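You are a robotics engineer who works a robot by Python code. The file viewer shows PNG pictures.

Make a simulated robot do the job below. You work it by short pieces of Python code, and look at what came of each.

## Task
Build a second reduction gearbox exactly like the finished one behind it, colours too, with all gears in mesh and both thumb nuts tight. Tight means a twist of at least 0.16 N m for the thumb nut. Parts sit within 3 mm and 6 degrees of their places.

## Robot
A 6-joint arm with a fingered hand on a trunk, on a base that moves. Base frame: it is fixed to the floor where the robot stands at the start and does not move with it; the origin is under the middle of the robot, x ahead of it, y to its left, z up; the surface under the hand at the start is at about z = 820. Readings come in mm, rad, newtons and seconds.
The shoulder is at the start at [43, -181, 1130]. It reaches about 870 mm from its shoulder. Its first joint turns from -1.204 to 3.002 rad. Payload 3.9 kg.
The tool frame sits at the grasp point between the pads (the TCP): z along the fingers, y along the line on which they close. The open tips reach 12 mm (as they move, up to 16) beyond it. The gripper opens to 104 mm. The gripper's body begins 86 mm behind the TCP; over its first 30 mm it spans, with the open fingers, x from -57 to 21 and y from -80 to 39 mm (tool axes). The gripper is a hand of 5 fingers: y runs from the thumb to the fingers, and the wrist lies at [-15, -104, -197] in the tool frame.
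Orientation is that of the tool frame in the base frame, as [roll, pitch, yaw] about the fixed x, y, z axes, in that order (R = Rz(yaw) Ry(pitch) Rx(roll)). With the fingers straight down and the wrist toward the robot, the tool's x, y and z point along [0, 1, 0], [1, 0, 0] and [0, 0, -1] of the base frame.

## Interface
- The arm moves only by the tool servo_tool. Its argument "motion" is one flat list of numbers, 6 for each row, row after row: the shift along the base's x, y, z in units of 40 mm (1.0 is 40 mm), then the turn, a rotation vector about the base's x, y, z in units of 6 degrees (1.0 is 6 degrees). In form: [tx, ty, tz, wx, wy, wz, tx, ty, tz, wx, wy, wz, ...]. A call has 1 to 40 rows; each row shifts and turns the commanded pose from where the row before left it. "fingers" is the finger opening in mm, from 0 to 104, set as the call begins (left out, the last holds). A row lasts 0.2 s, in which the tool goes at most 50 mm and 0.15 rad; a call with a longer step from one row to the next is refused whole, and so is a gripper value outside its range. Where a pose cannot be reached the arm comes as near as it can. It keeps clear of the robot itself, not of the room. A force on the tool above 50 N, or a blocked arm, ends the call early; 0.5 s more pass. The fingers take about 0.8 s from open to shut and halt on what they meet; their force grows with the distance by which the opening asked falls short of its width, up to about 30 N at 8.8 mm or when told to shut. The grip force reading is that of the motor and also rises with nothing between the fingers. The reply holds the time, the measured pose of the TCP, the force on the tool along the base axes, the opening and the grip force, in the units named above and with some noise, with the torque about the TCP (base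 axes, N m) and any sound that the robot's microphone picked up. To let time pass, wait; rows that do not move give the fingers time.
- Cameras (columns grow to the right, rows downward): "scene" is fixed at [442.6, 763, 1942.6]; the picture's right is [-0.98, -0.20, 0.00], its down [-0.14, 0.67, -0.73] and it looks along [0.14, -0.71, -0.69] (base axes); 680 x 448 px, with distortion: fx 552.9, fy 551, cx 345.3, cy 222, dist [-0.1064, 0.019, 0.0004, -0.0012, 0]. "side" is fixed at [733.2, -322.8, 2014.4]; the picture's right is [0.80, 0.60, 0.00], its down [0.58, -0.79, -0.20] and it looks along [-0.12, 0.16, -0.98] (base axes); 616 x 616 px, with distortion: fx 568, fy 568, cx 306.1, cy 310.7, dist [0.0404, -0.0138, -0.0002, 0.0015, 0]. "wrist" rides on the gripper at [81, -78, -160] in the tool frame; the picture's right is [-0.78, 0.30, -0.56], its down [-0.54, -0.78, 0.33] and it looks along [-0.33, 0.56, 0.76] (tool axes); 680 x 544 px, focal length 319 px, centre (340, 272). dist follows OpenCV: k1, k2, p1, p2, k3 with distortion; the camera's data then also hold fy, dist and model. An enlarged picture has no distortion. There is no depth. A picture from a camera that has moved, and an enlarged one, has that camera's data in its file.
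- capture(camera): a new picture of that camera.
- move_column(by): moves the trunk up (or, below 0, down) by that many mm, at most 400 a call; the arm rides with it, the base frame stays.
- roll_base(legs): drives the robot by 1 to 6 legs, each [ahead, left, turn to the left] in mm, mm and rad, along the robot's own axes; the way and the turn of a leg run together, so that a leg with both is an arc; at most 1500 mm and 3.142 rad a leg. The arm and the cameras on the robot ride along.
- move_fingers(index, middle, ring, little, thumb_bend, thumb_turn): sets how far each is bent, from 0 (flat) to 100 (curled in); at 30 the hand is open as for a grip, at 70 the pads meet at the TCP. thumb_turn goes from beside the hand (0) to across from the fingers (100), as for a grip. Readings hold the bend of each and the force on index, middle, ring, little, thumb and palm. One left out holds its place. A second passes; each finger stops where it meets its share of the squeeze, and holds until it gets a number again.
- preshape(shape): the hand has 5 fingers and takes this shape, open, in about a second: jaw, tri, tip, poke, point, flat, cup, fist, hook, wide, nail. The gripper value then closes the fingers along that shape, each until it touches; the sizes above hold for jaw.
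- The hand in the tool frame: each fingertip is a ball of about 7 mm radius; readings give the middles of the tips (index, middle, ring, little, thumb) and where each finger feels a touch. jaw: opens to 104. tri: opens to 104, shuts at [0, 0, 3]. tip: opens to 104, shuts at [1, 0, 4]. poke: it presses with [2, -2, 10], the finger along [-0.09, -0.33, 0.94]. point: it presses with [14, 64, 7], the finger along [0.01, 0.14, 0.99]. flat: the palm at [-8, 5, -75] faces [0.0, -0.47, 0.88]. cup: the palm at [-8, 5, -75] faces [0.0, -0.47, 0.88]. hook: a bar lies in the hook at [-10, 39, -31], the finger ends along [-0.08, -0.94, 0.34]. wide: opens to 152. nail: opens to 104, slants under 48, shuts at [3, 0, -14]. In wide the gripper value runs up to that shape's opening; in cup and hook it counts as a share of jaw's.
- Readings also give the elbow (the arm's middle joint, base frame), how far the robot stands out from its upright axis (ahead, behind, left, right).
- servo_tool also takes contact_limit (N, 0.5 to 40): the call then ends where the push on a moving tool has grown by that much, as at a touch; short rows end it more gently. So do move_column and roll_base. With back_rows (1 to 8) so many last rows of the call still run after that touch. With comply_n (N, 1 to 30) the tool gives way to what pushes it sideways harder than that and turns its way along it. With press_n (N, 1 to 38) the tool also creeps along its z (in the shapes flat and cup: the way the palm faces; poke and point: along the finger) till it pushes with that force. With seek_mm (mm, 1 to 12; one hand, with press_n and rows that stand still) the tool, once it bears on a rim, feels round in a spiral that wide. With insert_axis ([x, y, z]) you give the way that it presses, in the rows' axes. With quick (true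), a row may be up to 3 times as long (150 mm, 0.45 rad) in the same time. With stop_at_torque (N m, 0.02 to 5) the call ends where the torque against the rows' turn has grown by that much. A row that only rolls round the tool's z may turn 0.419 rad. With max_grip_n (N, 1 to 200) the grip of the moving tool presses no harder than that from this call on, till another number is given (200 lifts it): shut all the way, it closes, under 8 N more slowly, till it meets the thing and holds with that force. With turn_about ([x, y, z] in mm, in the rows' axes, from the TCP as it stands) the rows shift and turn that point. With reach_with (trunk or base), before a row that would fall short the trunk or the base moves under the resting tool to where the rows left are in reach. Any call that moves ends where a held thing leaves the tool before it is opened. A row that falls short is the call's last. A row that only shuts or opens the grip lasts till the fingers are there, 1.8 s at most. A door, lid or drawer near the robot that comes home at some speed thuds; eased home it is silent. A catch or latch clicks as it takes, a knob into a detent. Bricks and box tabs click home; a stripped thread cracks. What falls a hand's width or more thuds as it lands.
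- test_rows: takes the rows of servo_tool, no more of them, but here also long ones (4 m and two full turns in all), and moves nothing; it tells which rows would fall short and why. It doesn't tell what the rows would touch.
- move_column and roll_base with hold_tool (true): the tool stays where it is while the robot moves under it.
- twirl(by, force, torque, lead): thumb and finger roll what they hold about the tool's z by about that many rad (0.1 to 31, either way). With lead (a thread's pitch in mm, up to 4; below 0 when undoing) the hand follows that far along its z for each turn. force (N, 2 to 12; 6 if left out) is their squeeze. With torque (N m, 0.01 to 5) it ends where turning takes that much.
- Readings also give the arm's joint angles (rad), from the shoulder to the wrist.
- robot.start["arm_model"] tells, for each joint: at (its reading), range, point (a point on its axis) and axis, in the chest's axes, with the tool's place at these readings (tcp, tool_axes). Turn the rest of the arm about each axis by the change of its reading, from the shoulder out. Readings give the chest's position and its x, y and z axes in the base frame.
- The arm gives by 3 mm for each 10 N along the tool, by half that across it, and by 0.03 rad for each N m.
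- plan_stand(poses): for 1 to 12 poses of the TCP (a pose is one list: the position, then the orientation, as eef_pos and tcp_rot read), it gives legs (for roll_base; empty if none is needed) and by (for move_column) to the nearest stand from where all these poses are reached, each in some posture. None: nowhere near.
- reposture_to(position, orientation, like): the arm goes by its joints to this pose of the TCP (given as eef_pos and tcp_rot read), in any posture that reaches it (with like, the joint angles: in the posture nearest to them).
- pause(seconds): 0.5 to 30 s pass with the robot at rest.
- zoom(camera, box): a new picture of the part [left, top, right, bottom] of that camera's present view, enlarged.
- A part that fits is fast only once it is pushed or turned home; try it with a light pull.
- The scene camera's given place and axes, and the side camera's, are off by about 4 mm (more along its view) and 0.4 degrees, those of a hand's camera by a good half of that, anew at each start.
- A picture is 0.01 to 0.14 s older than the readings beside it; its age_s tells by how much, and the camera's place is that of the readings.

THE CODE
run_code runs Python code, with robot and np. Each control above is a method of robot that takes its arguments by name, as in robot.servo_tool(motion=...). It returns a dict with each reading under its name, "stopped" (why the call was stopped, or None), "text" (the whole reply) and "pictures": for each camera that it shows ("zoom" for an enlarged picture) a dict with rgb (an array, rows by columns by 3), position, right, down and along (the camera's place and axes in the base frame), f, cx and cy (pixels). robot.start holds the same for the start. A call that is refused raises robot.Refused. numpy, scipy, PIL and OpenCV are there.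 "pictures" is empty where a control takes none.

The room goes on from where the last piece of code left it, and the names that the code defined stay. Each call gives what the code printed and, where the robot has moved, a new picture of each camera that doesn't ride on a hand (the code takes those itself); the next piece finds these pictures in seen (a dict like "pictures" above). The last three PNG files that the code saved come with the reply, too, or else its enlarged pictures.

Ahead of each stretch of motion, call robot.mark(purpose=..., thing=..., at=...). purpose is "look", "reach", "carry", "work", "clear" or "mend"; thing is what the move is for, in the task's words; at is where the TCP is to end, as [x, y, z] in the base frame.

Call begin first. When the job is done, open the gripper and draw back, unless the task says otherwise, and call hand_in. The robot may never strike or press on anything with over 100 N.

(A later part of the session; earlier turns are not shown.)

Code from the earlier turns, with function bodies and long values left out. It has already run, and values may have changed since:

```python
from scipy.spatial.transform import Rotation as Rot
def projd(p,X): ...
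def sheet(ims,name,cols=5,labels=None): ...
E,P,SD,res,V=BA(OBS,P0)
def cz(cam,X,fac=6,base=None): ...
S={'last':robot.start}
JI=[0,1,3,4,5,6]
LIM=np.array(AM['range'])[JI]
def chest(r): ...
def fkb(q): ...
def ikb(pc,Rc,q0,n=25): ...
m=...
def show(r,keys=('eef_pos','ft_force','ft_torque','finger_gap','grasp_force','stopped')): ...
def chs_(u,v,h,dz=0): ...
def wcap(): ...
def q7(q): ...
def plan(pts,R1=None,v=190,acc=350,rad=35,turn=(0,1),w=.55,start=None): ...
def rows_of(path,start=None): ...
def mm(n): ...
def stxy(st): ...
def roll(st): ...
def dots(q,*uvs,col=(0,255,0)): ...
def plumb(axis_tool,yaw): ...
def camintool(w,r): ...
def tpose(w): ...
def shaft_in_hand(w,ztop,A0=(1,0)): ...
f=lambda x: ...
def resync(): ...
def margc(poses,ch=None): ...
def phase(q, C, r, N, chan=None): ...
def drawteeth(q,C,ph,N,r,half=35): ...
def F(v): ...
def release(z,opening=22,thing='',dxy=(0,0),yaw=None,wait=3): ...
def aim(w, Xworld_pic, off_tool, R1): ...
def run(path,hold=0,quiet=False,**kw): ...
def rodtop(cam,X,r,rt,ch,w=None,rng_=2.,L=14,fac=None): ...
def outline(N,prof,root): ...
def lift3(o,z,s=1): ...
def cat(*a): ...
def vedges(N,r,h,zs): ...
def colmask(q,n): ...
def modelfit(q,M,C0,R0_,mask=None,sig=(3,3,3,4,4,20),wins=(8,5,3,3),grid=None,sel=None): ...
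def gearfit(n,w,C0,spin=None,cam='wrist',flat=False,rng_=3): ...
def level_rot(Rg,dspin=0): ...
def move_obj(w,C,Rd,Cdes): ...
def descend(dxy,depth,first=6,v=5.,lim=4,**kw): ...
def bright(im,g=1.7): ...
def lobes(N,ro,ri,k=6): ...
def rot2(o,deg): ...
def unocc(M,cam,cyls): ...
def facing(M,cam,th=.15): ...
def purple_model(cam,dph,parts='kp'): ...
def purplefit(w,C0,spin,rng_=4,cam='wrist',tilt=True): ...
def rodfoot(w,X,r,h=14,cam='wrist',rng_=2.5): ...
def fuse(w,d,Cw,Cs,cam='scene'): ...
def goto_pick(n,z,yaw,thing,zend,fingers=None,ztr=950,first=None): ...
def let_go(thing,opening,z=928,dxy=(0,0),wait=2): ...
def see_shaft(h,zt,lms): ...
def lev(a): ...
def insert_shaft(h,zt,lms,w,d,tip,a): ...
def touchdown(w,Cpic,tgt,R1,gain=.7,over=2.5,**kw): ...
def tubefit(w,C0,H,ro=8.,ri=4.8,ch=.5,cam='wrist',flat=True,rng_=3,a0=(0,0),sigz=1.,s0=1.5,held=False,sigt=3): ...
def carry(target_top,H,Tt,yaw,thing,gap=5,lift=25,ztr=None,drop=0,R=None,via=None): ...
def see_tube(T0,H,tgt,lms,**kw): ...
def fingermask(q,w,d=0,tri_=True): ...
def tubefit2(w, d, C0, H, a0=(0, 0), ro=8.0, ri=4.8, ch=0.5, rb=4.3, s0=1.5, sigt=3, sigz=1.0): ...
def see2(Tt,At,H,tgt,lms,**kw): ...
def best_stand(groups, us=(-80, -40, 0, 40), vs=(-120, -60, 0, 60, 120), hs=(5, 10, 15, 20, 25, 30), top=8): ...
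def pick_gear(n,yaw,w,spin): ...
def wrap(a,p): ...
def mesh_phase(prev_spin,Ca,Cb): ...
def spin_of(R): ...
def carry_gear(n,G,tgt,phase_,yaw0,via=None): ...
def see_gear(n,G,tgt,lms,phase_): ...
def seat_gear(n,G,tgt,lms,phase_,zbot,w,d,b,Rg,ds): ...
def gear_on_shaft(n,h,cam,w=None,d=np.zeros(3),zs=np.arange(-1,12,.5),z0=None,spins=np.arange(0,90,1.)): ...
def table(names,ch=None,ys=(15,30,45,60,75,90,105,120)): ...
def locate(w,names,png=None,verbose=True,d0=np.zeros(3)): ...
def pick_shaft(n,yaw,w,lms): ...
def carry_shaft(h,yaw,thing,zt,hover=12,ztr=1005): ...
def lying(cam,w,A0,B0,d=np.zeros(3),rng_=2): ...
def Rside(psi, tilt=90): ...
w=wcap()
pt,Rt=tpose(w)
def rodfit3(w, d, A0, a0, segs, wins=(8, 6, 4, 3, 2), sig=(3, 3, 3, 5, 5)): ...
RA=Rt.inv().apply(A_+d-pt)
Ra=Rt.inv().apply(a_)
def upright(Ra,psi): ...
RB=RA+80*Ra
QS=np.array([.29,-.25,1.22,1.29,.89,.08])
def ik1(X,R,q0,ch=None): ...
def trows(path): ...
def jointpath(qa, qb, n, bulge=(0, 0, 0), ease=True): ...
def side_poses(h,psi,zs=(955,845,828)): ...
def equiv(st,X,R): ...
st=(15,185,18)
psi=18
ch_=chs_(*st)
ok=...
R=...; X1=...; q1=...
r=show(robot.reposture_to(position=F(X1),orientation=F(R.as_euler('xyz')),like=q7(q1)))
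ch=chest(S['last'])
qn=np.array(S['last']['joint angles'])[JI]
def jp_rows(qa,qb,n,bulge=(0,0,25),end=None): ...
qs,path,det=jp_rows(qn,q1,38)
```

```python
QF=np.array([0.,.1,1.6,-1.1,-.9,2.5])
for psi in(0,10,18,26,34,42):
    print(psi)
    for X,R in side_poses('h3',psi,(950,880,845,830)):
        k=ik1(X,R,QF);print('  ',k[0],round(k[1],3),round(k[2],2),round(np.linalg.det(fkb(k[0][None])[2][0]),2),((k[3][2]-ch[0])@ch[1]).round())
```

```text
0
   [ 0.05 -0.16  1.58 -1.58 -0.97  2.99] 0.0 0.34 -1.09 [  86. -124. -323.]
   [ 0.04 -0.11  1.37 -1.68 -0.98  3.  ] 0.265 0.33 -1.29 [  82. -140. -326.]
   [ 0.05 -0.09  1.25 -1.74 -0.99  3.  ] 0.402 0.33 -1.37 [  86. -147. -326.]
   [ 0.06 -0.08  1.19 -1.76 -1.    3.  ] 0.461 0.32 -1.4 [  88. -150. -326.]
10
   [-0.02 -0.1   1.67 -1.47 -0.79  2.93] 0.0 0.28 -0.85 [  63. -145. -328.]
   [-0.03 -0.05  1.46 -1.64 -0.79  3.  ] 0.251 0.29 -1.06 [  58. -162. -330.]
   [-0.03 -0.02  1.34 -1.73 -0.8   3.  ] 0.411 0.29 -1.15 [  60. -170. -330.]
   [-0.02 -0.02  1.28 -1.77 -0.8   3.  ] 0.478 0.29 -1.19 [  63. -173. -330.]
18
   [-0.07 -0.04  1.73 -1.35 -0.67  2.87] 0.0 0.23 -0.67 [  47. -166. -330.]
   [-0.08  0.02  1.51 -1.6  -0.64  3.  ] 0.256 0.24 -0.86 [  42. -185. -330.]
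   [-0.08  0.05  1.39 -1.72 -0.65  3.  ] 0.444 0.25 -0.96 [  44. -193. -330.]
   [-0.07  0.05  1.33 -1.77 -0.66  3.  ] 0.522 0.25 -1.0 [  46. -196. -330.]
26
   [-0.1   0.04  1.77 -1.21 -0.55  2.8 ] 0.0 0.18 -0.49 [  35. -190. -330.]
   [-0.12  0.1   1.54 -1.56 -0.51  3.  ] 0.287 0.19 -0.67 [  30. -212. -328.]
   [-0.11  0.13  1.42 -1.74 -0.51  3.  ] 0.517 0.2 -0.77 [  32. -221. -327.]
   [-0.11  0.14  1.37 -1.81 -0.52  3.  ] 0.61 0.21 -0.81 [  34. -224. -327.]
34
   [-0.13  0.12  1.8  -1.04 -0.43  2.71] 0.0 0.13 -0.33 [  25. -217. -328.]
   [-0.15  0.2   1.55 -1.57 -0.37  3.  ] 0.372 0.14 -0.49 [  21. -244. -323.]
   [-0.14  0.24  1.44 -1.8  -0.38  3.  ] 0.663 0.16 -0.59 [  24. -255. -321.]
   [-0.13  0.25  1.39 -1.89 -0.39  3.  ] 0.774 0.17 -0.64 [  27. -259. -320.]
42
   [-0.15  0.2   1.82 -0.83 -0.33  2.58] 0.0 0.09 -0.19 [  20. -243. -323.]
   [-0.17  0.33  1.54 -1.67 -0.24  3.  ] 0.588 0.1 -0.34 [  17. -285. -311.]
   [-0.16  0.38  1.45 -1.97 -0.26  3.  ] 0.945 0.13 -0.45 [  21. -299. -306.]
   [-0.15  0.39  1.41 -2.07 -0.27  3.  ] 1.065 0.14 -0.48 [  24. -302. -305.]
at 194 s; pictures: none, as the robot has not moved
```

```python
QG=np.array([.2,.4,1.4,1.9,-.6,-.15]);out=[]
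sts=[(u,v,h) for u in(15,60,100) for v in range(180,661,80) for h in range(-50,21,10)];chl=[chs_(*s) for s in sts]
for psi in(25,35,45):
    ps=side_poses('h3',psi,(950,880,828))
    X=np.concatenate([[(X-c[0])@c[1] for X,R in ps] for c in chl]);Rr=np.concatenate([[c[1].T@R.as_matrix() for X,R in ps] for c in chl])
    q,e,pts,sm=ikb(X,Rr,QG,30);det=np.linalg.det(fkb(q)[2]);mg=np.minimum(q-LIM[:,0],LIM[:,1]-q).min(1)
    m=np.where((e<2e-3)&(det<0)&(q[:,4]<0)&(q[:,3]>0),np.minimum(sm,mg),-1).reshape(-1,3).min(1)
    out+=[(round(float(m[i]),2),sts[i],psi,q[3*i+2].round(2),pts[3*i+2,2].round()) for i in range(len(sts))]
for o in sorted(out,key=lambda o:-o[0])[:14]:print(o)
```

```text
(0.22, (100, 500, -40), 45, array([ 0.32,  0.06,  1.24,  1.53, -0.86,  0.03]), array([ 171., -198., -302.]))
(0.21, (100, 420, -30), 45, array([ 0.1 ,  0.05,  1.53,  1.42, -0.68,  0.17]), array([ 101., -195., -324.]))
(0.2, (100, 500, -40), 35, array([ 0.21,  0.  ,  1.39,  1.41, -0.67,  0.13]), array([ 139., -179., -315.]))
(0.2, (60, 420, -30), 45, array([ 0.23,  0.03,  1.37,  1.44, -0.68,  0.12]), array([ 143., -187., -314.]))
(0.2, (100, 500, -50), 45, array([ 0.45, -0.1 ,  1.05,  1.44, -0.96, -0.06]), array([ 209., -145., -282.]))
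(0.2, (100, 500, -30), 45, array([ 0.18,  0.25,  1.39,  1.69, -0.71,  0.08]), array([ 126., -258., -308.]))
(0.2, (100, 580, -30), 45, array([ 0.31,  0.39,  1.14,  1.93, -0.82, -0.08]), array([ 160., -304., -280.]))
(0.19, (60, 500, -30), 45, array([ 0.32,  0.2 ,  1.22,  1.68, -0.73,  0.02]), array([ 169., -245., -297.]))
(0.19, (100, 340, -20), 45, array([-0.05, -0.01,  1.69,  1.27, -0.51,  0.27]), array([  52., -174., -330.]))
(0.19, (100, 420, -40), 45, array([ 0.2 , -0.11,  1.4 ,  1.32, -0.82,  0.09]), array([ 135., -140., -314.]))
(0.18, (100, 500, -40), 25, array([ 0.13, -0.08,  1.48,  1.23, -0.5 ,  0.23]), array([ 113., -151., -321.]))
(0.18, (60, 500, -40), 35, array([ 0.34, -0.02,  1.21,  1.44, -0.66,  0.05]), array([ 179., -170., -300.]))
(0.18, (100, 420, -30), 35, array([ 0.02, -0.04,  1.62,  1.25, -0.51,  0.26]), array([  76., -165., -328.]))
(0.18, (100, 580, -40), 35, array([ 0.35,  0.17,  1.18,  1.65, -0.73,  0.01]), array([ 179., -233., -294.]))
at 194 s; pictures: none, as the robot has not moved
```

```python
import inspect
from PIL import Image
a=robot.capture(camera='scene')['pictures']['scene'];b=robot.capture(camera='side')['pictures']['side'];w=wcap()
Image.fromarray(a['rgb']).resize((1360,896)).save('a.png');Image.fromarray(b['rgb']).resize((1232,1232)).save('b.png');Image.fromarray(w['rgb']).resize((1360,1088)).save('c.png')
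```

```text
at 194 s; pictures: a.png, b.png, c.png
```

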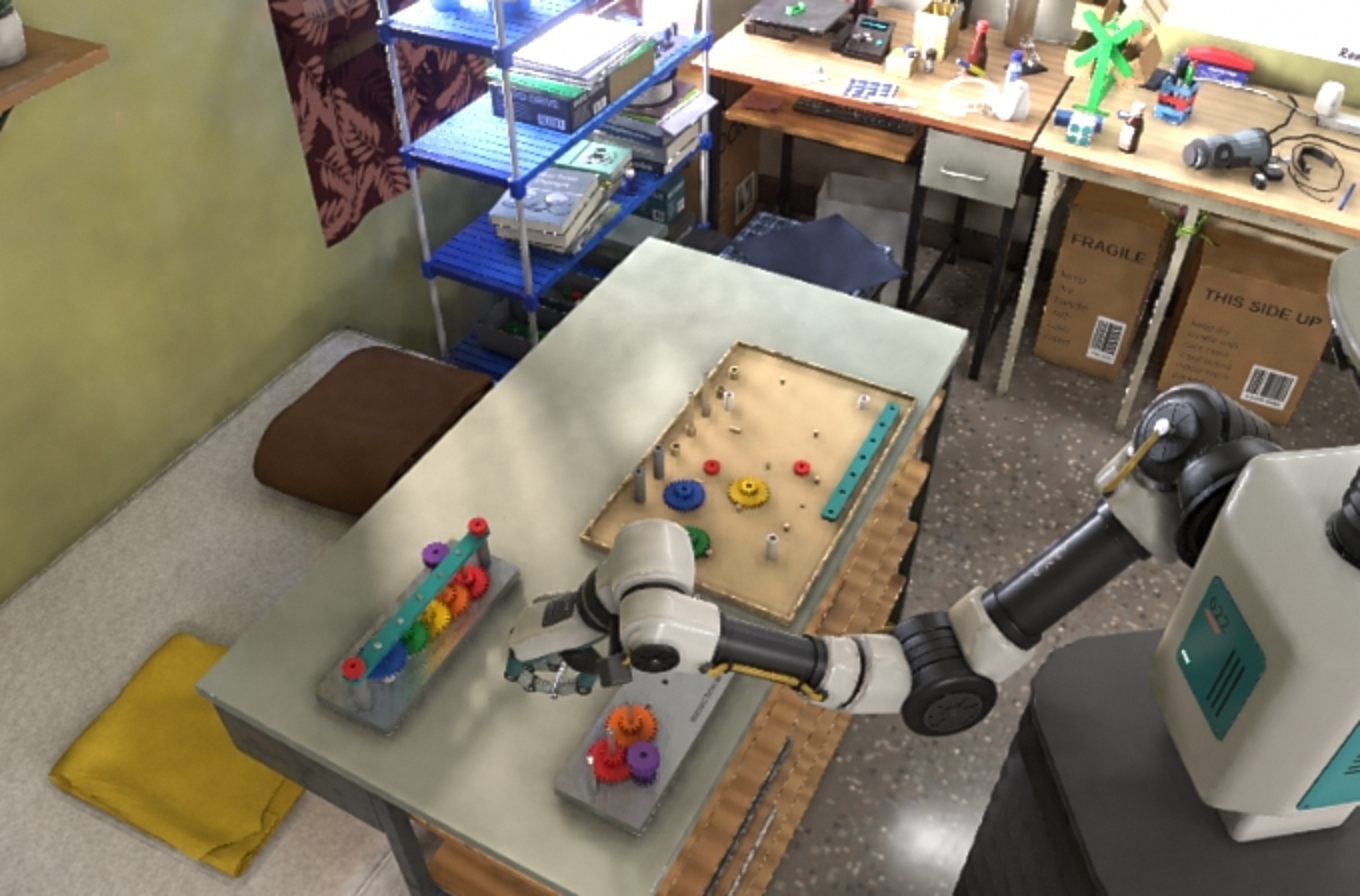

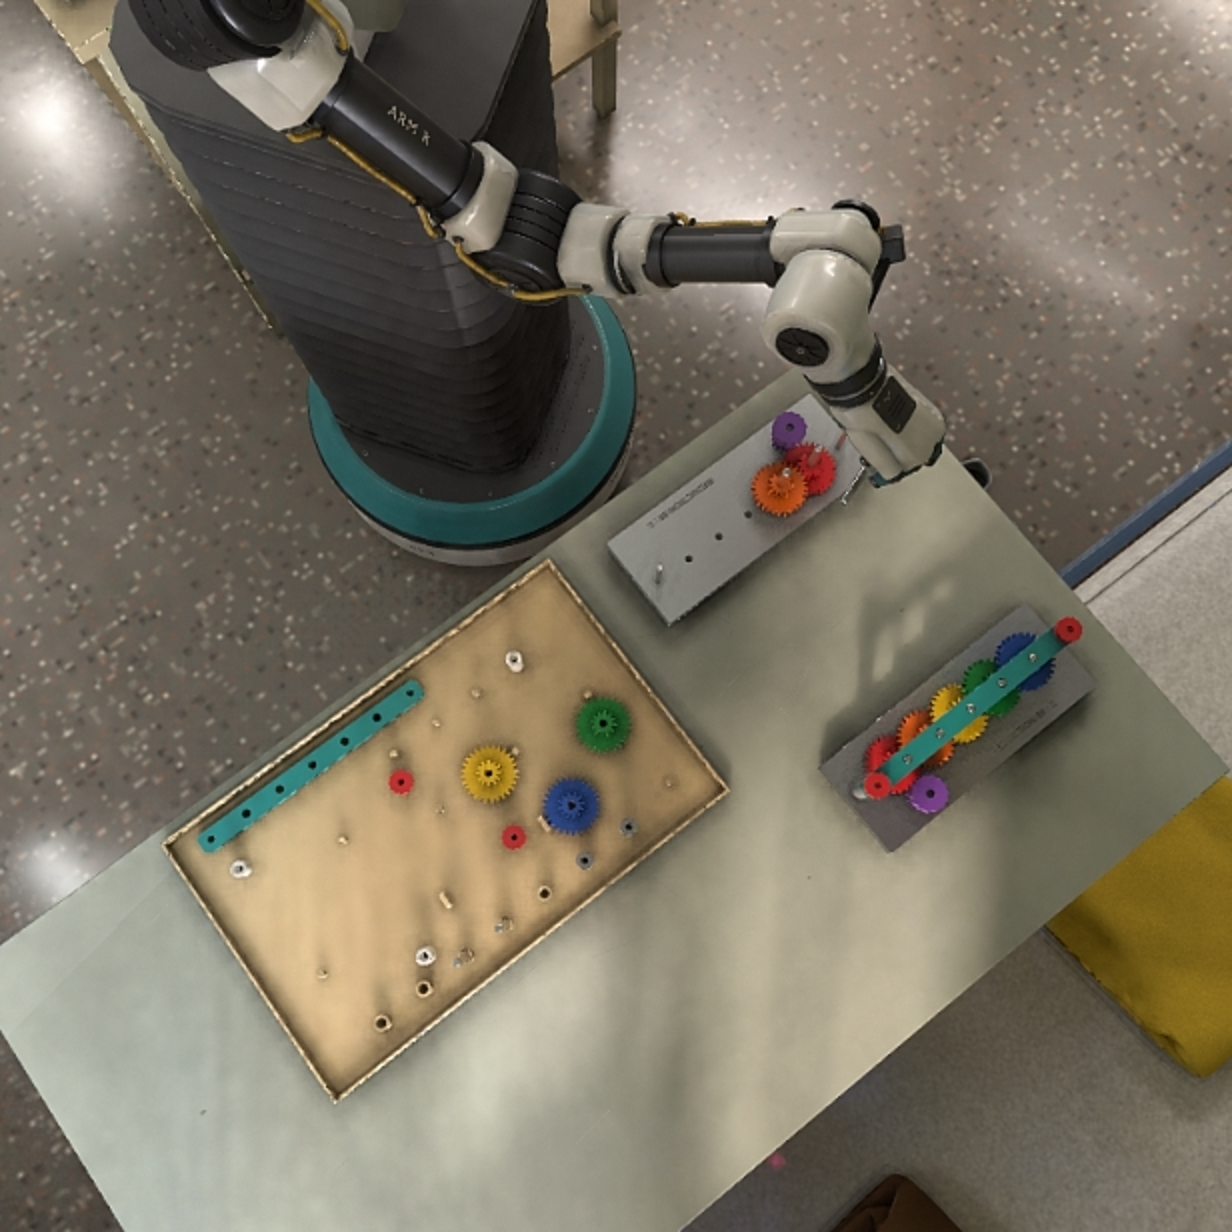

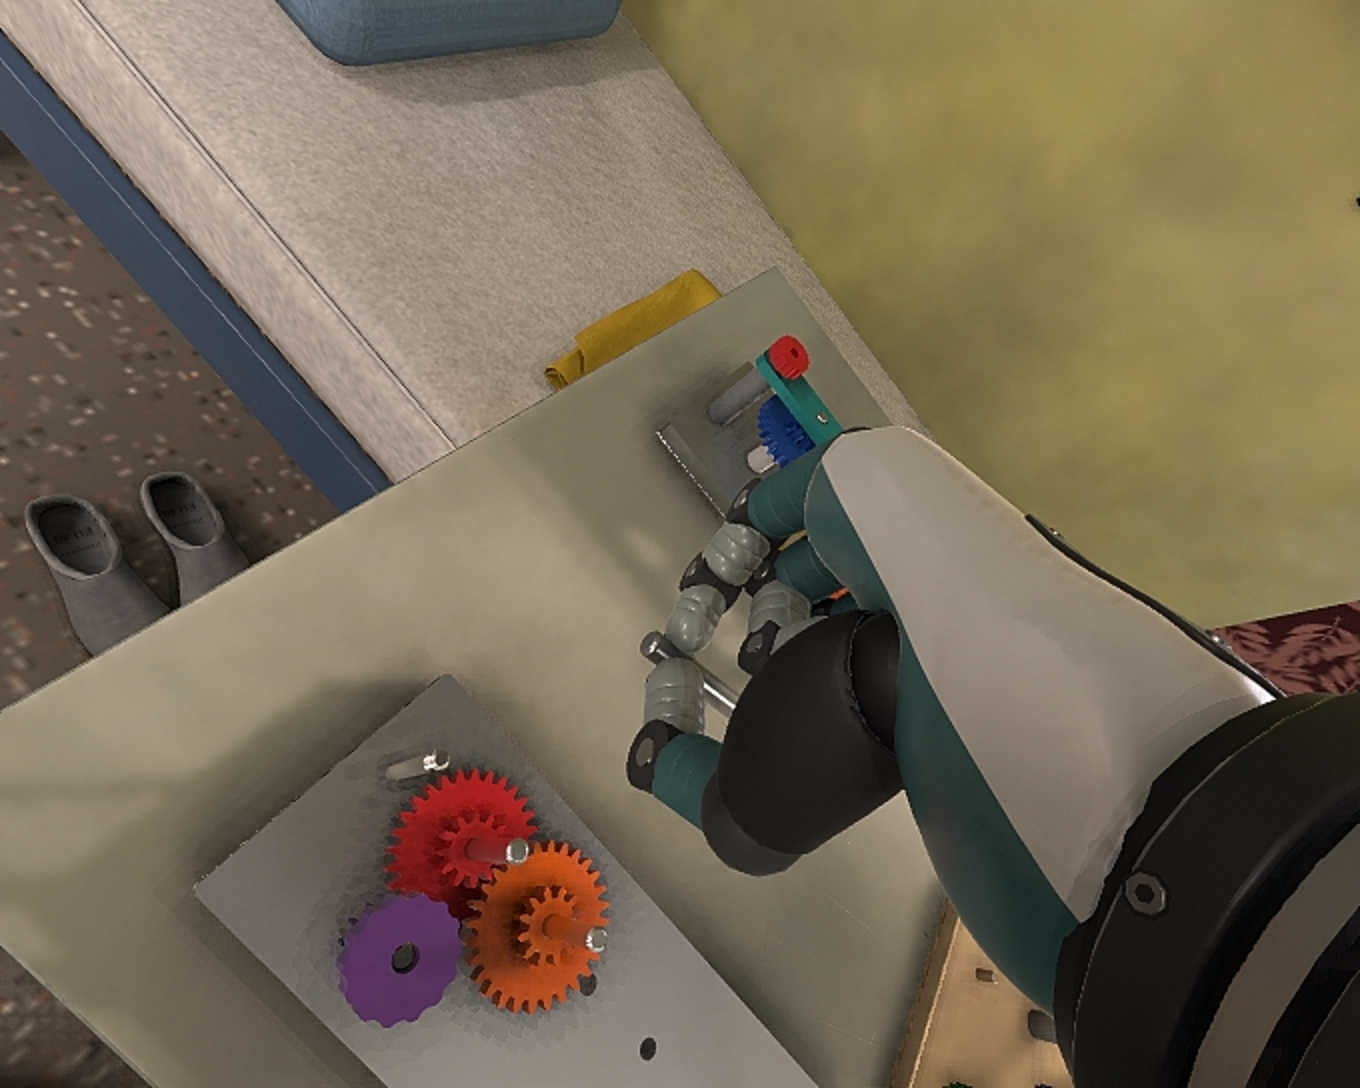

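```python
print(LIM)
QG=np.array([.2,.4,1.4,1.9,-.6,-.15])
qn=np.array(S['last']['joint angles'])[JI];ch=chest(S['last'])
for st in [(100,420,-30),(60,420,-30),(100,380,-30),(100,340,-30),(120,340,-40),(100,300,-40),(100,420,-20),(100,420,-40)]:
  for psi in (35,45):
    c_=chs_(*st);o=[]
    for X,R in side_poses('h3',psi):
        q,e,sm,pts=ik1(X,R,QG,c_);o.append((round(float(e),3),round(float(sm),2),round(float(np.minimum(q-LIM[:,0],LIM[:,1]-q).min()),2)))
    print(st,psi,o,np.round(q,2),'elbow',np.round(pts[2]),'wrist',np.round(pts[4]),np.round(pts[5]))
```

```text
[[-1.15  2.97]
 [-0.4   2.57]
 [ 0.03  2.51]
 [-2.86  2.86]
 [-2.01  2.01]
 [-3.    3.  ]]
(100, 420, -30) 35 [(0.0, 0.32, 0.25), (0.0, 0.2, 0.35), (0.0, 0.18, 0.36)] [ 0.02 -0.04  1.62  1.25 -0.51  0.26] elbow [171. 204. 969.] wrist [428.  35. 897.] [483.  33. 892.]
(100, 420, -30) 45 [(0.0, 0.31, 0.39), (0.0, 0.22, 0.44), (0.0, 0.21, 0.45)] [ 0.1   0.05  1.53  1.42 -0.68  0.17] elbow [177. 165. 973.] wrist [435.  -2. 897.] [490.   6. 892.]
(60, 420, -30) 35 [(0.0, 0.31, 0.24), (0.0, 0.19, 0.33), (0.0, 0.17, 0.35)] [ 0.14 -0.06  1.47  1.26 -0.5   0.23] elbow [170. 199. 976.] wrist [428.  35. 897.] [483.  33. 892.]
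(60, 420, -30) 45 [(0.0, 0.3, 0.37), (0.0, 0.21, 0.42), (0.0, 0.2, 0.43)] [ 0.23  0.03  1.37  1.44 -0.68  0.12] elbow [178. 162. 983.] wrist [435.  -2. 897.] [490.   6. 892.]
(100, 380, -30) 35 [(0.0, 0.34, 0.1), (0.0, 0.22, 0.23), (0.0, 0.2, 0.25)] [-0.01 -0.15  1.64  1.15 -0.52  0.24] elbow [170. 202. 971.] wrist [428.  35. 897.] [483.  33. 892.]
(100, 380, -30) 45 [(0.0, 0.33, 0.24), (0.0, 0.24, 0.33), (0.0, 0.22, 0.35)] [ 0.07 -0.06  1.57  1.31 -0.68  0.18] elbow [175. 162. 971.] wrist [435.  -2. 897.] [490.   6. 892.]
(100, 340, -30) 35 [(0.091, 0.35, 0.0), (0.0, 0.23, 0.11), (0.0, 0.2, 0.14)] [-0.03 -0.26  1.64  1.08 -0.52  0.2 ] elbow [170. 198. 978.] wrist [428.  35. 897.] [483.  33. 892.]
(100, 340, -30) 45 [(0.0, 0.34, 0.09), (0.0, 0.25, 0.22), (0.0, 0.23, 0.24)] [ 0.04 -0.16  1.59  1.21 -0.68  0.17] elbow [174. 159. 973.] wrist [435.  -2. 897.] [490.   6. 892.]
(120, 340, -40) 35 [(0.372, 0.37, 0.0), (0.036, 0.27, 0.0), (0.0, 0.25, 0.01)] [-0.04 -0.39  1.6   1.06 -0.68  0.07] elbow [197. 229. 991.] wrist [428.  35. 897.] [483.  33. 892.]
(120, 340, -40) 45 [(0.159, 0.36, 0.0), (0.0, 0.29, 0.07), (0.0, 0.27, 0.1)] [ 0.05 -0.3   1.54  1.14 -0.83  0.08] elbow [201. 191. 984.] wrist [435.  -2. 897.] [490.   6. 892.]
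(100, 300, -40) 35 [(0.603, 0.38, 0.0), (0.231, 0.26, 0.0), (0.168, 0.24, 0.0)] [-0.02 -0.4   1.53  1.02 -0.64  0.  ] elbow [174. 194. 993.] wrist [406.   8. 886.] [460.   6. 878.]
(100, 300, -40) 45 [(0.395, 0.38, 0.0), (0.059, 0.28, 0.0), (0.002, 0.27, 0.0)] [ 0.07 -0.4   1.47  1.08 -0.8   0.02] elbow [195. 177. 996.] wrist [435.  -2. 897.] [489.   6. 891.]
(100, 420, -20) 35 [(0.0, 0.3, 0.46), (0.0, 0.15, 0.51), (0.0, 0.13, 0.52)] [-0.09  0.12  1.72  1.27 -0.33  0.4 ] elbow [148. 162. 970.] wrist [428.  35. 897.] [483.  33. 892.]
(100, 420, -20) 45 [(0.0, 0.25, 0.49), (0.0, 0.16, 0.63), (0.0, 0.16, 0.64)] [-0.03  0.24  1.64  1.56 -0.49  0.22] elbow [154. 120. 977.] wrist [435.  -2. 897.] [490.   6. 892.]
(100, 420, -40) 35 [(0.0, 0.34, 0.06), (0.0, 0.24, 0.19), (0.0, 0.22, 0.21)] [ 0.11 -0.19  1.5   1.2  -0.66  0.15] elbow [195. 232. 978.] wrist [428.  35. 897.] [483.  33. 892.]
(100, 420, -40) 45 [(0.0, 0.34, 0.19), (0.0, 0.26, 0.27), (0.0, 0.24, 0.29)] [ 0.2  -0.11  1.4   1.32 -0.82  0.09] elbow [202. 194. 982.] wrist [435.  -2. 897.] [490.   6. 892.]
at 194 s; pictures: none, as the robot has not moved
```

```python
st=(80,420,-28);psi=45
c_=chs_(*st);sp=side_poses('h3',psi,(935,845,828))
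q1,e,sm,pts=ik1(*sp[0],QG,c_);print(np.round(q1,2),e,sm)
qs,path,det=jp_rows(qn,q1,22,bulge=(0,0,20))
print(np.round(det,3));print(np.round(qs[::3],2))
path2=path+plan([equiv(st,*sp[2])[0]],start=path[-1],v=100)
print(len(path2));print(trows(path2)[:900])
# the same path seen from the new stand
a,b,J,pts=fkb(qs);a=a@c_[1].T+c_[0];b=Rot.from_matrix(c_[1]@b)
for k in range(0,len(qs),2):print(k,np.round(a[k]),'tip',np.round(a[k]+b[k].apply(RB)),'little',np.round(a[k]+b[k].apply([-58,20,-60])),'wrist',np.round(pts[k,4]@c_[1].T+c_[0]))
sd=robot.capture(camera='side')['pictures']['side'];sc=robot.capture(camera='scene')['pictures']['scene']
import cv2
for nm,p in(('a.png',sd),('b.png',sc)):
    im=cv2.resize(p['rgb'],None,fx=2,fy=2,interpolation=cv2.INTER_CUBIC)
    for s_,col in(((15,185,18),(0,255,0)),(st,(255,0,0))):
        b1,h1=stxy(s_)
        for z in (0,200):
            for t in np.linspace(0,6.28,80):
                u,v=projd(p,np.r_[b1+310*np.array([np.cos(t),np.sin(t)]),z]);cv2.circle(im,(int(2*u),int(2*v)),2,col,-1)
    Image.fromarray(im).save(nm)
```

```text
[ 0.12  0.03  1.83  1.04 -0.76  0.64] 8.774039663892783e-16 0.28068980603891
[-1.39 -1.38 -1.37 -1.35 -1.32 -1.29 -1.25 -1.2  -1.14 -1.09 -1.04 -1.   -0.97 -0.95 -0.93 -0.91 -0.89 -0.87 -0.86 -0.85 -0.84 -0.84 -0.83]
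[[ 0.6  -0.07  1.5  -0.21 -1.46  0.21]
 [ 0.57 -0.06  1.54 -0.16 -1.43  0.23]
 [ 0.51 -0.04  1.63 -0.03 -1.35  0.27]
 [ 0.4  -0.    1.76  0.21 -1.22  0.36]
 [ 0.29  0.04  1.84  0.51 -1.05  0.46]
 [ 0.2   0.05  1.85  0.78 -0.9   0.55]
 [ 0.14  0.04  1.83  0.95 -0.8   0.61]
 [ 0.12  0.03  1.83  1.02 -0.76  0.64]]
29
every row is in reach
fingertips at the last pose, as now bent (base frame): [[619.0, 269.0, 897.0], [610.0, 225.0, 888.0], [607.0, 217.0, 871.0], [606.0, 210.0, 860.0], [600.0, 269.0, 895.0]]
0 [ 618. -104.  976.] tip [ 576. -150.  983.] little [ 595. -160. 1037.] wrist [ 531.  -44. 1173.]
2 [ 621. -101.  977.] tip [ 578. -148.  981.] little [ 596. -158. 1036.] wrist [ 526.  -44. 1171.]
4 [626. -96. 978.] tip [ 584. -143.  979.] little [ 597. -154. 1034.] wrist [ 518.  -44. 1167.]
6 [633. -84. 982.] tip [ 592. -133.  976.] little [ 600. -146. 1032.] wrist [ 504.  -44. 1160.]
8 [642. -66. 989.] tip [ 604. -114.  972.] little [ 603. -132. 1027.] wrist [ 485.  -43. 1146.]
10 [648. -39. 996.] tip [616. -86. 967.] little [ 607. -111. 1019.] wrist [ 466.  -42. 1126.]
12 [ 652.  -10. 1001.] tip [626. -51. 960.] little [ 611.  -85. 1004.] wrist [ 453.  -39. 1100.]
14 [ 652.   18. 1001.] tip [633. -14. 951.] little [614. -57. 985.] wrist [ 445.  -32. 1069.]
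16 [ 651.   40. 1000.] tip [636.  17. 943.] little [615. -31. 967.] wrist [ 440.  -22. 1041.]
18 [650.  53. 999.] tip [638.  40. 938.] little [616. -11. 954.] wrist [ 438.  -12. 1021.]
20 [650.  61. 998.] tip [638.  52. 936.] little [616.  -0. 947.] wrist [ 436.   -5. 1010.]
22 [649.  64. 997.] tip [639.  58. 935.] little [616.   6. 944.] wrist [ 435.   -2. 1004.]
at 194 s; pictures: scene, side, a.png, b.png
```

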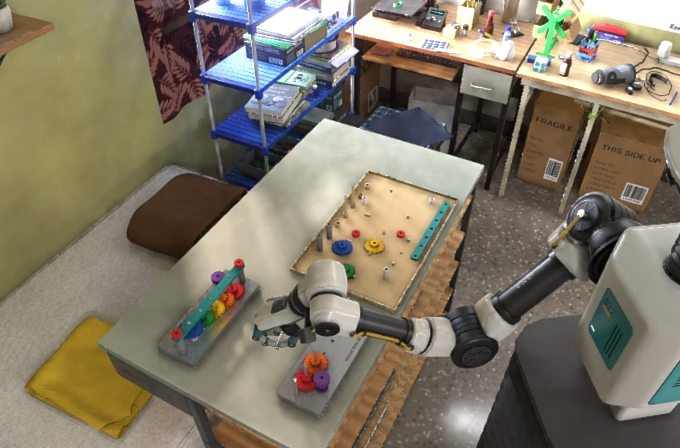

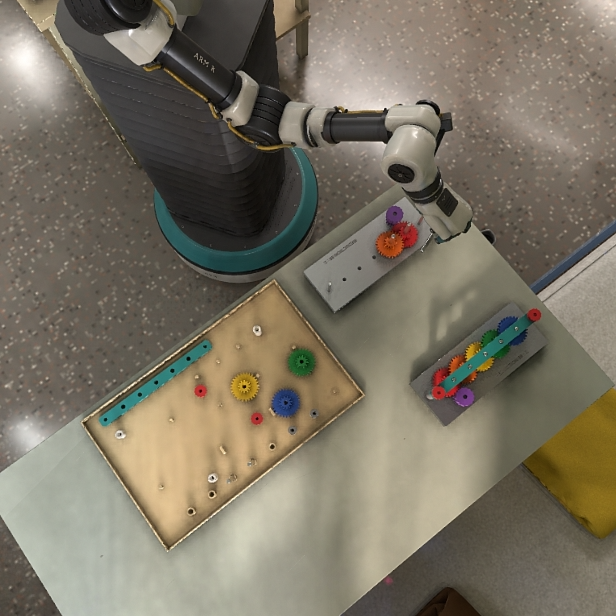

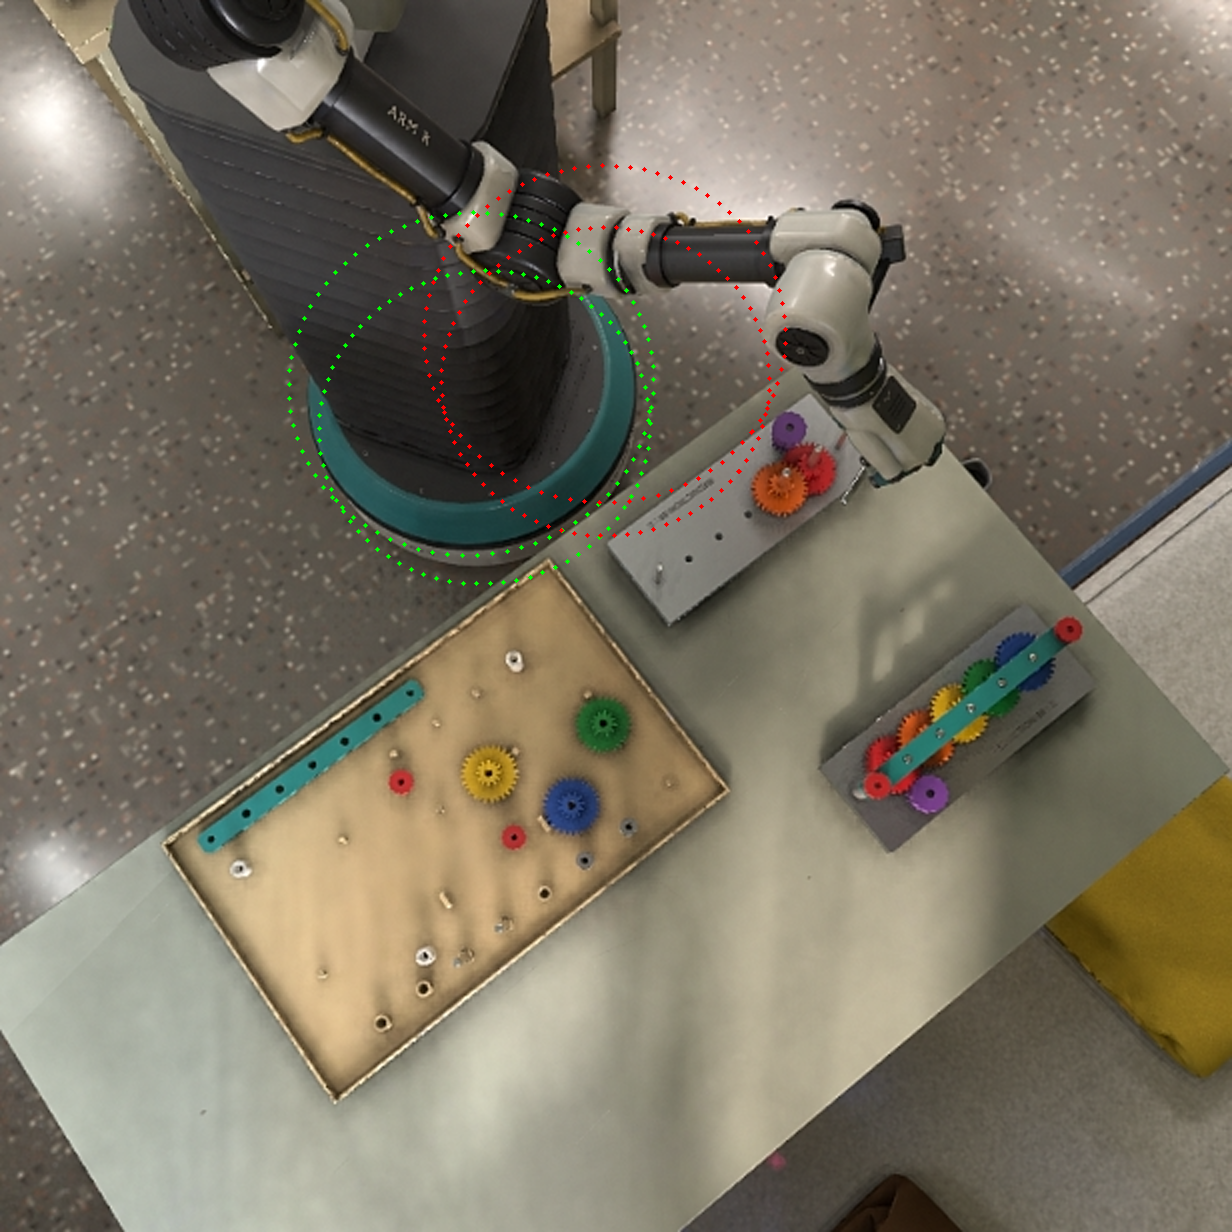

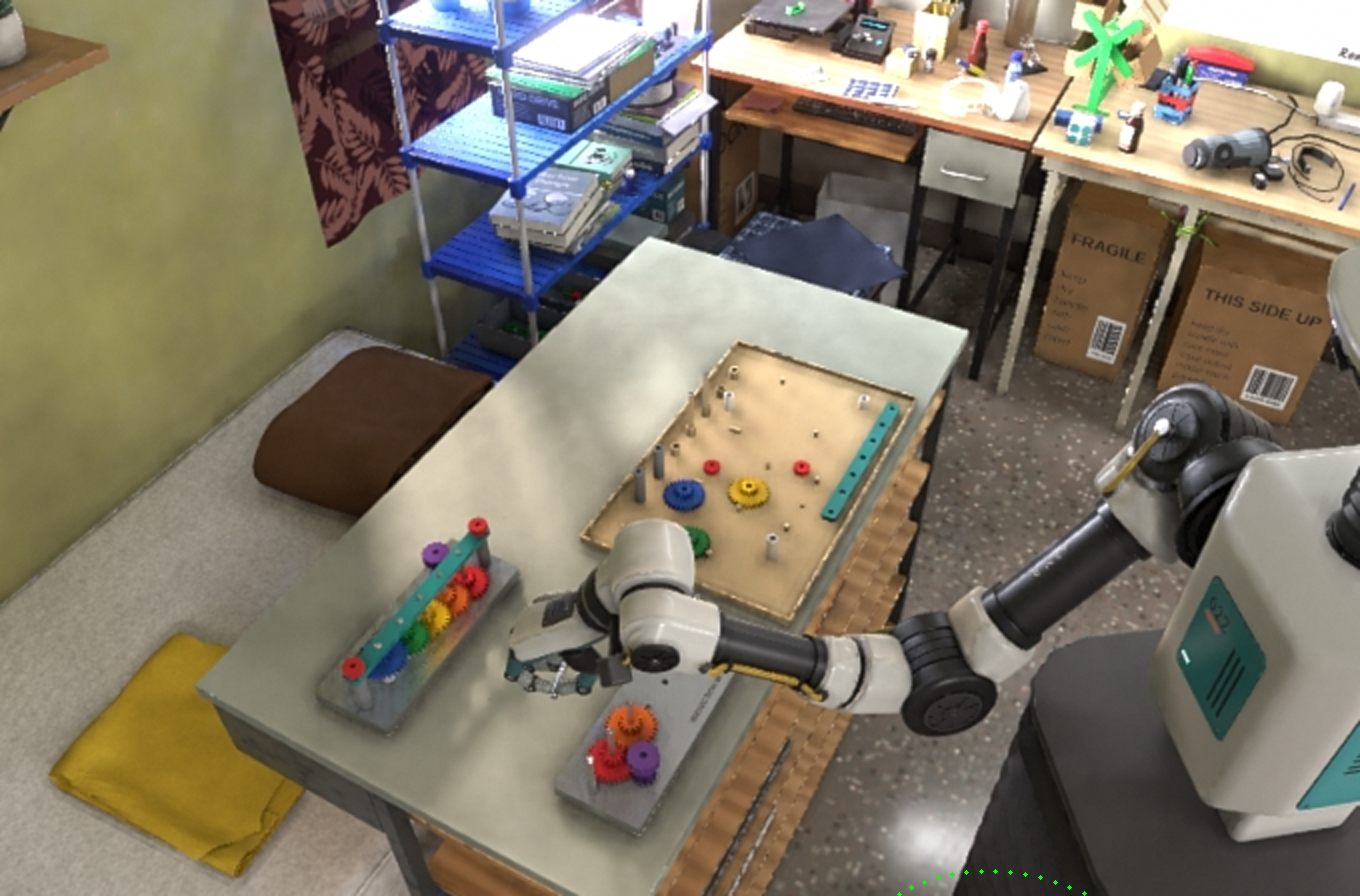

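```python
robot.mark(purpose='mend',thing='third shaft',at=[618,-104,976])
r=roll(st);print(r['finger forces'],r['touch'],r['joint angles'],r['stands out'])
w=wcap();Image.fromarray(w['rgb']).resize((1360,1088)).save('c.png')
```

```text
rolled (array([193.21, 381.28]), np.float64(-0.460769549389917)) [197.0, 377.4, -0.46] want [192.67 381.68] -0.489 tcp [631.6, -92.8, 971.3] [179.97  -0.17  50.08] None 2.0 4.5
[4.2, 0.0, 0.0, 0.0, 4.1, 0.0] [[1.6, 1.8, -10.2], None, None, None, [1.6, -5.6, -11.6]] [0.593, -0.066, 0.0, 1.506, -0.209, -1.457, 0.209] [652.0, 315.0, 284.0, 296.0]
at 197 s; pictures: scene, side, c.png
```

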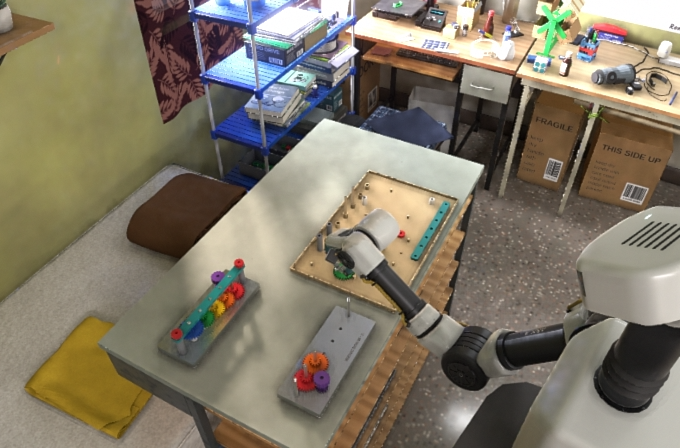

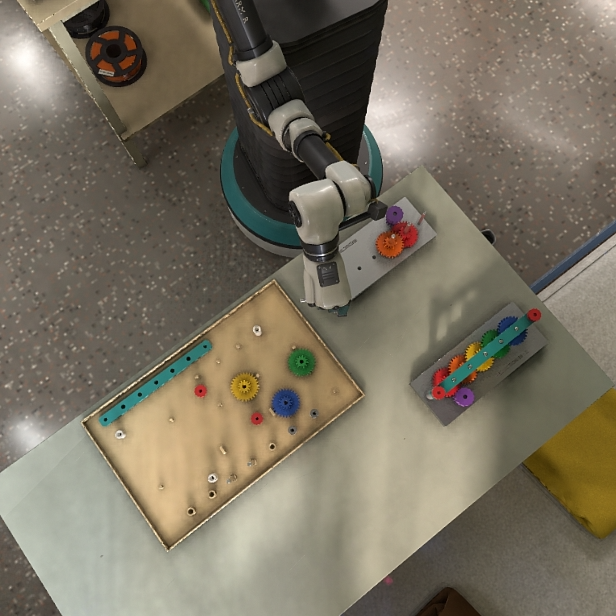

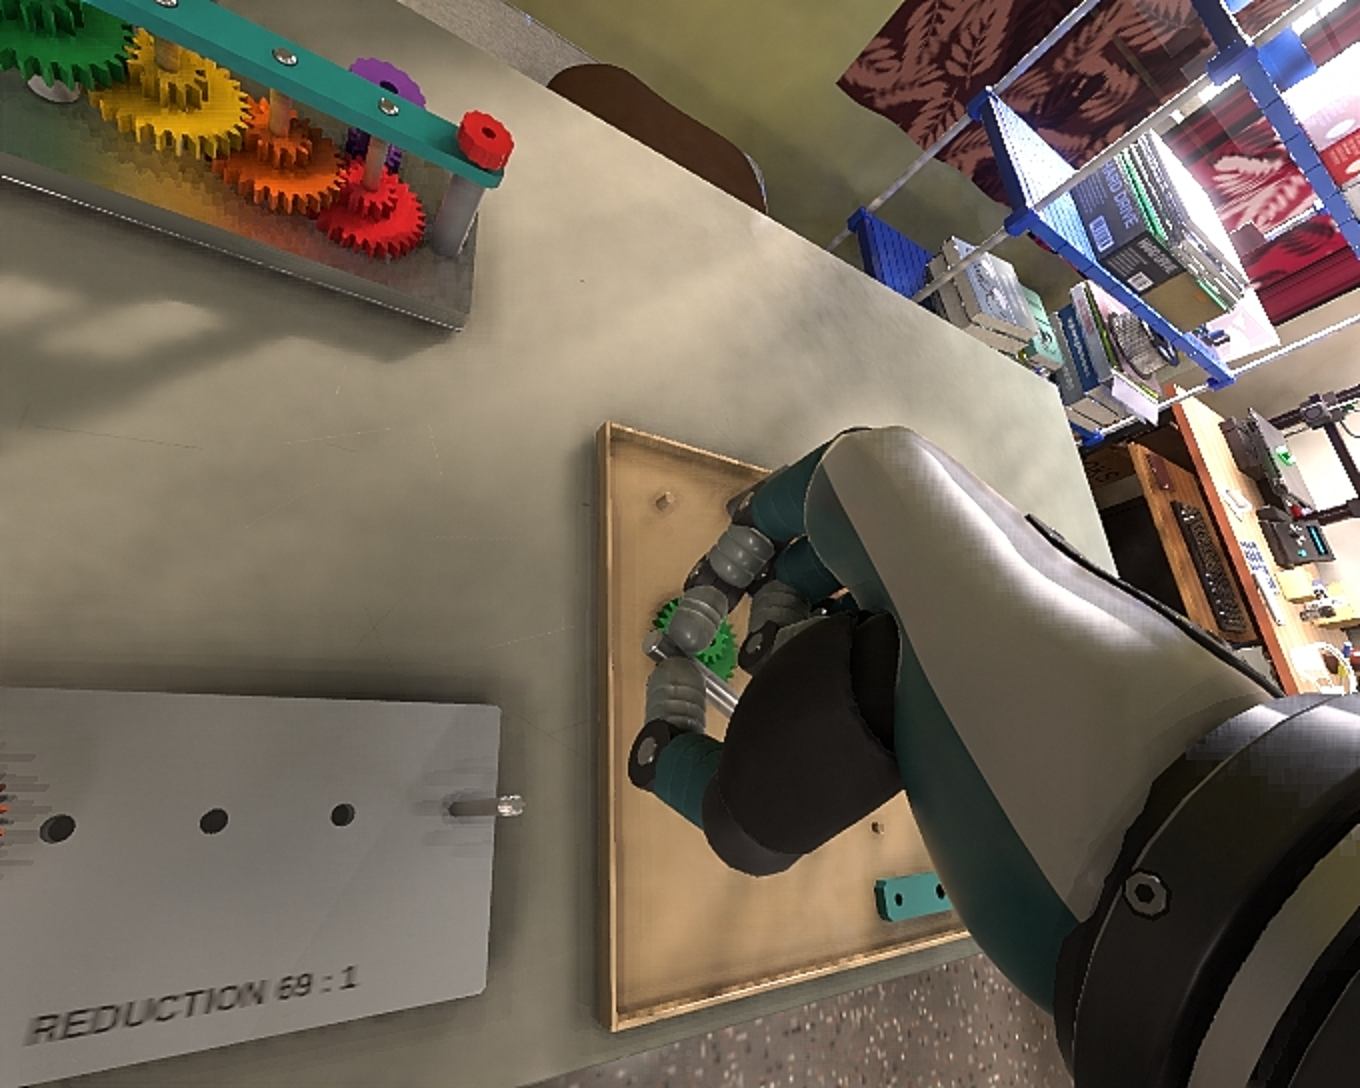

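```python
qn=np.array(S['last']['joint angles'])[JI];ch=chest(S['last']);psi=41
X,R=side_poses('h3',psi,(930,))[0];X=X+np.array([-3,-2,0])
q1,e,sm,pts=ik1(X,R,QG);print(np.round(q1,2),e,sm)
qs,path,det=jp_rows(qn,q1,22,bulge=(0,0,25))
path=path+plan([X-[0,0,52]],start=path[-1],v=70,acc=150)
t=trows(path);print(t[:300]);print(len(path))
if t.startswith('every row'):
    robot.mark(purpose='mend',thing='third shaft',at=F(path[-1][0]))
    r=run(path,hold=1);print(r['finger forces'],r['touch'],r['joint angles'])
    w=wcap();Image.fromarray(w['rgb']).resize((1360,1088)).save('c.png')
    m=np.r_[P['h3'][:2],900]
    sheet([cz('side',m,4)['rgb'],cz('scene',m,4)['rgb']],'a.png',2)
```

```text
[ 0.06  0.03  1.87  0.95 -0.67  0.71] 5.309936977850435e-16 0.2711892327701195
every row is in reach
fingertips at the last pose, as now bent (base frame): [[642.0, 49.0, 945.0], [602.0, 28.0, 937.0], [594.0, 24.0, 921.0], [588.0, 20.0, 910.0], [630.0, 61.0, 945.0]]
29
pos [648.4  63.9 940.3] err [ 1.84  2.43 -0.03] [-0.34  0.11  0.07] F [-0.3, 0.1, -0.3] T [0.0, -0.02, -0.02] gap 2.0 grip 4.7 stop None
[3.8, 0.1, 0.1, 0.0, 3.9, 0.0] [[1.2, 1.2, -9.1], None, None, None, [2.1, -4.3, -11.0]] [0.056, 0.038, 0.0, 1.733, 1.114, -0.602, 0.501]
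at 203 s; pictures: scene, side, c.png, a.png
```

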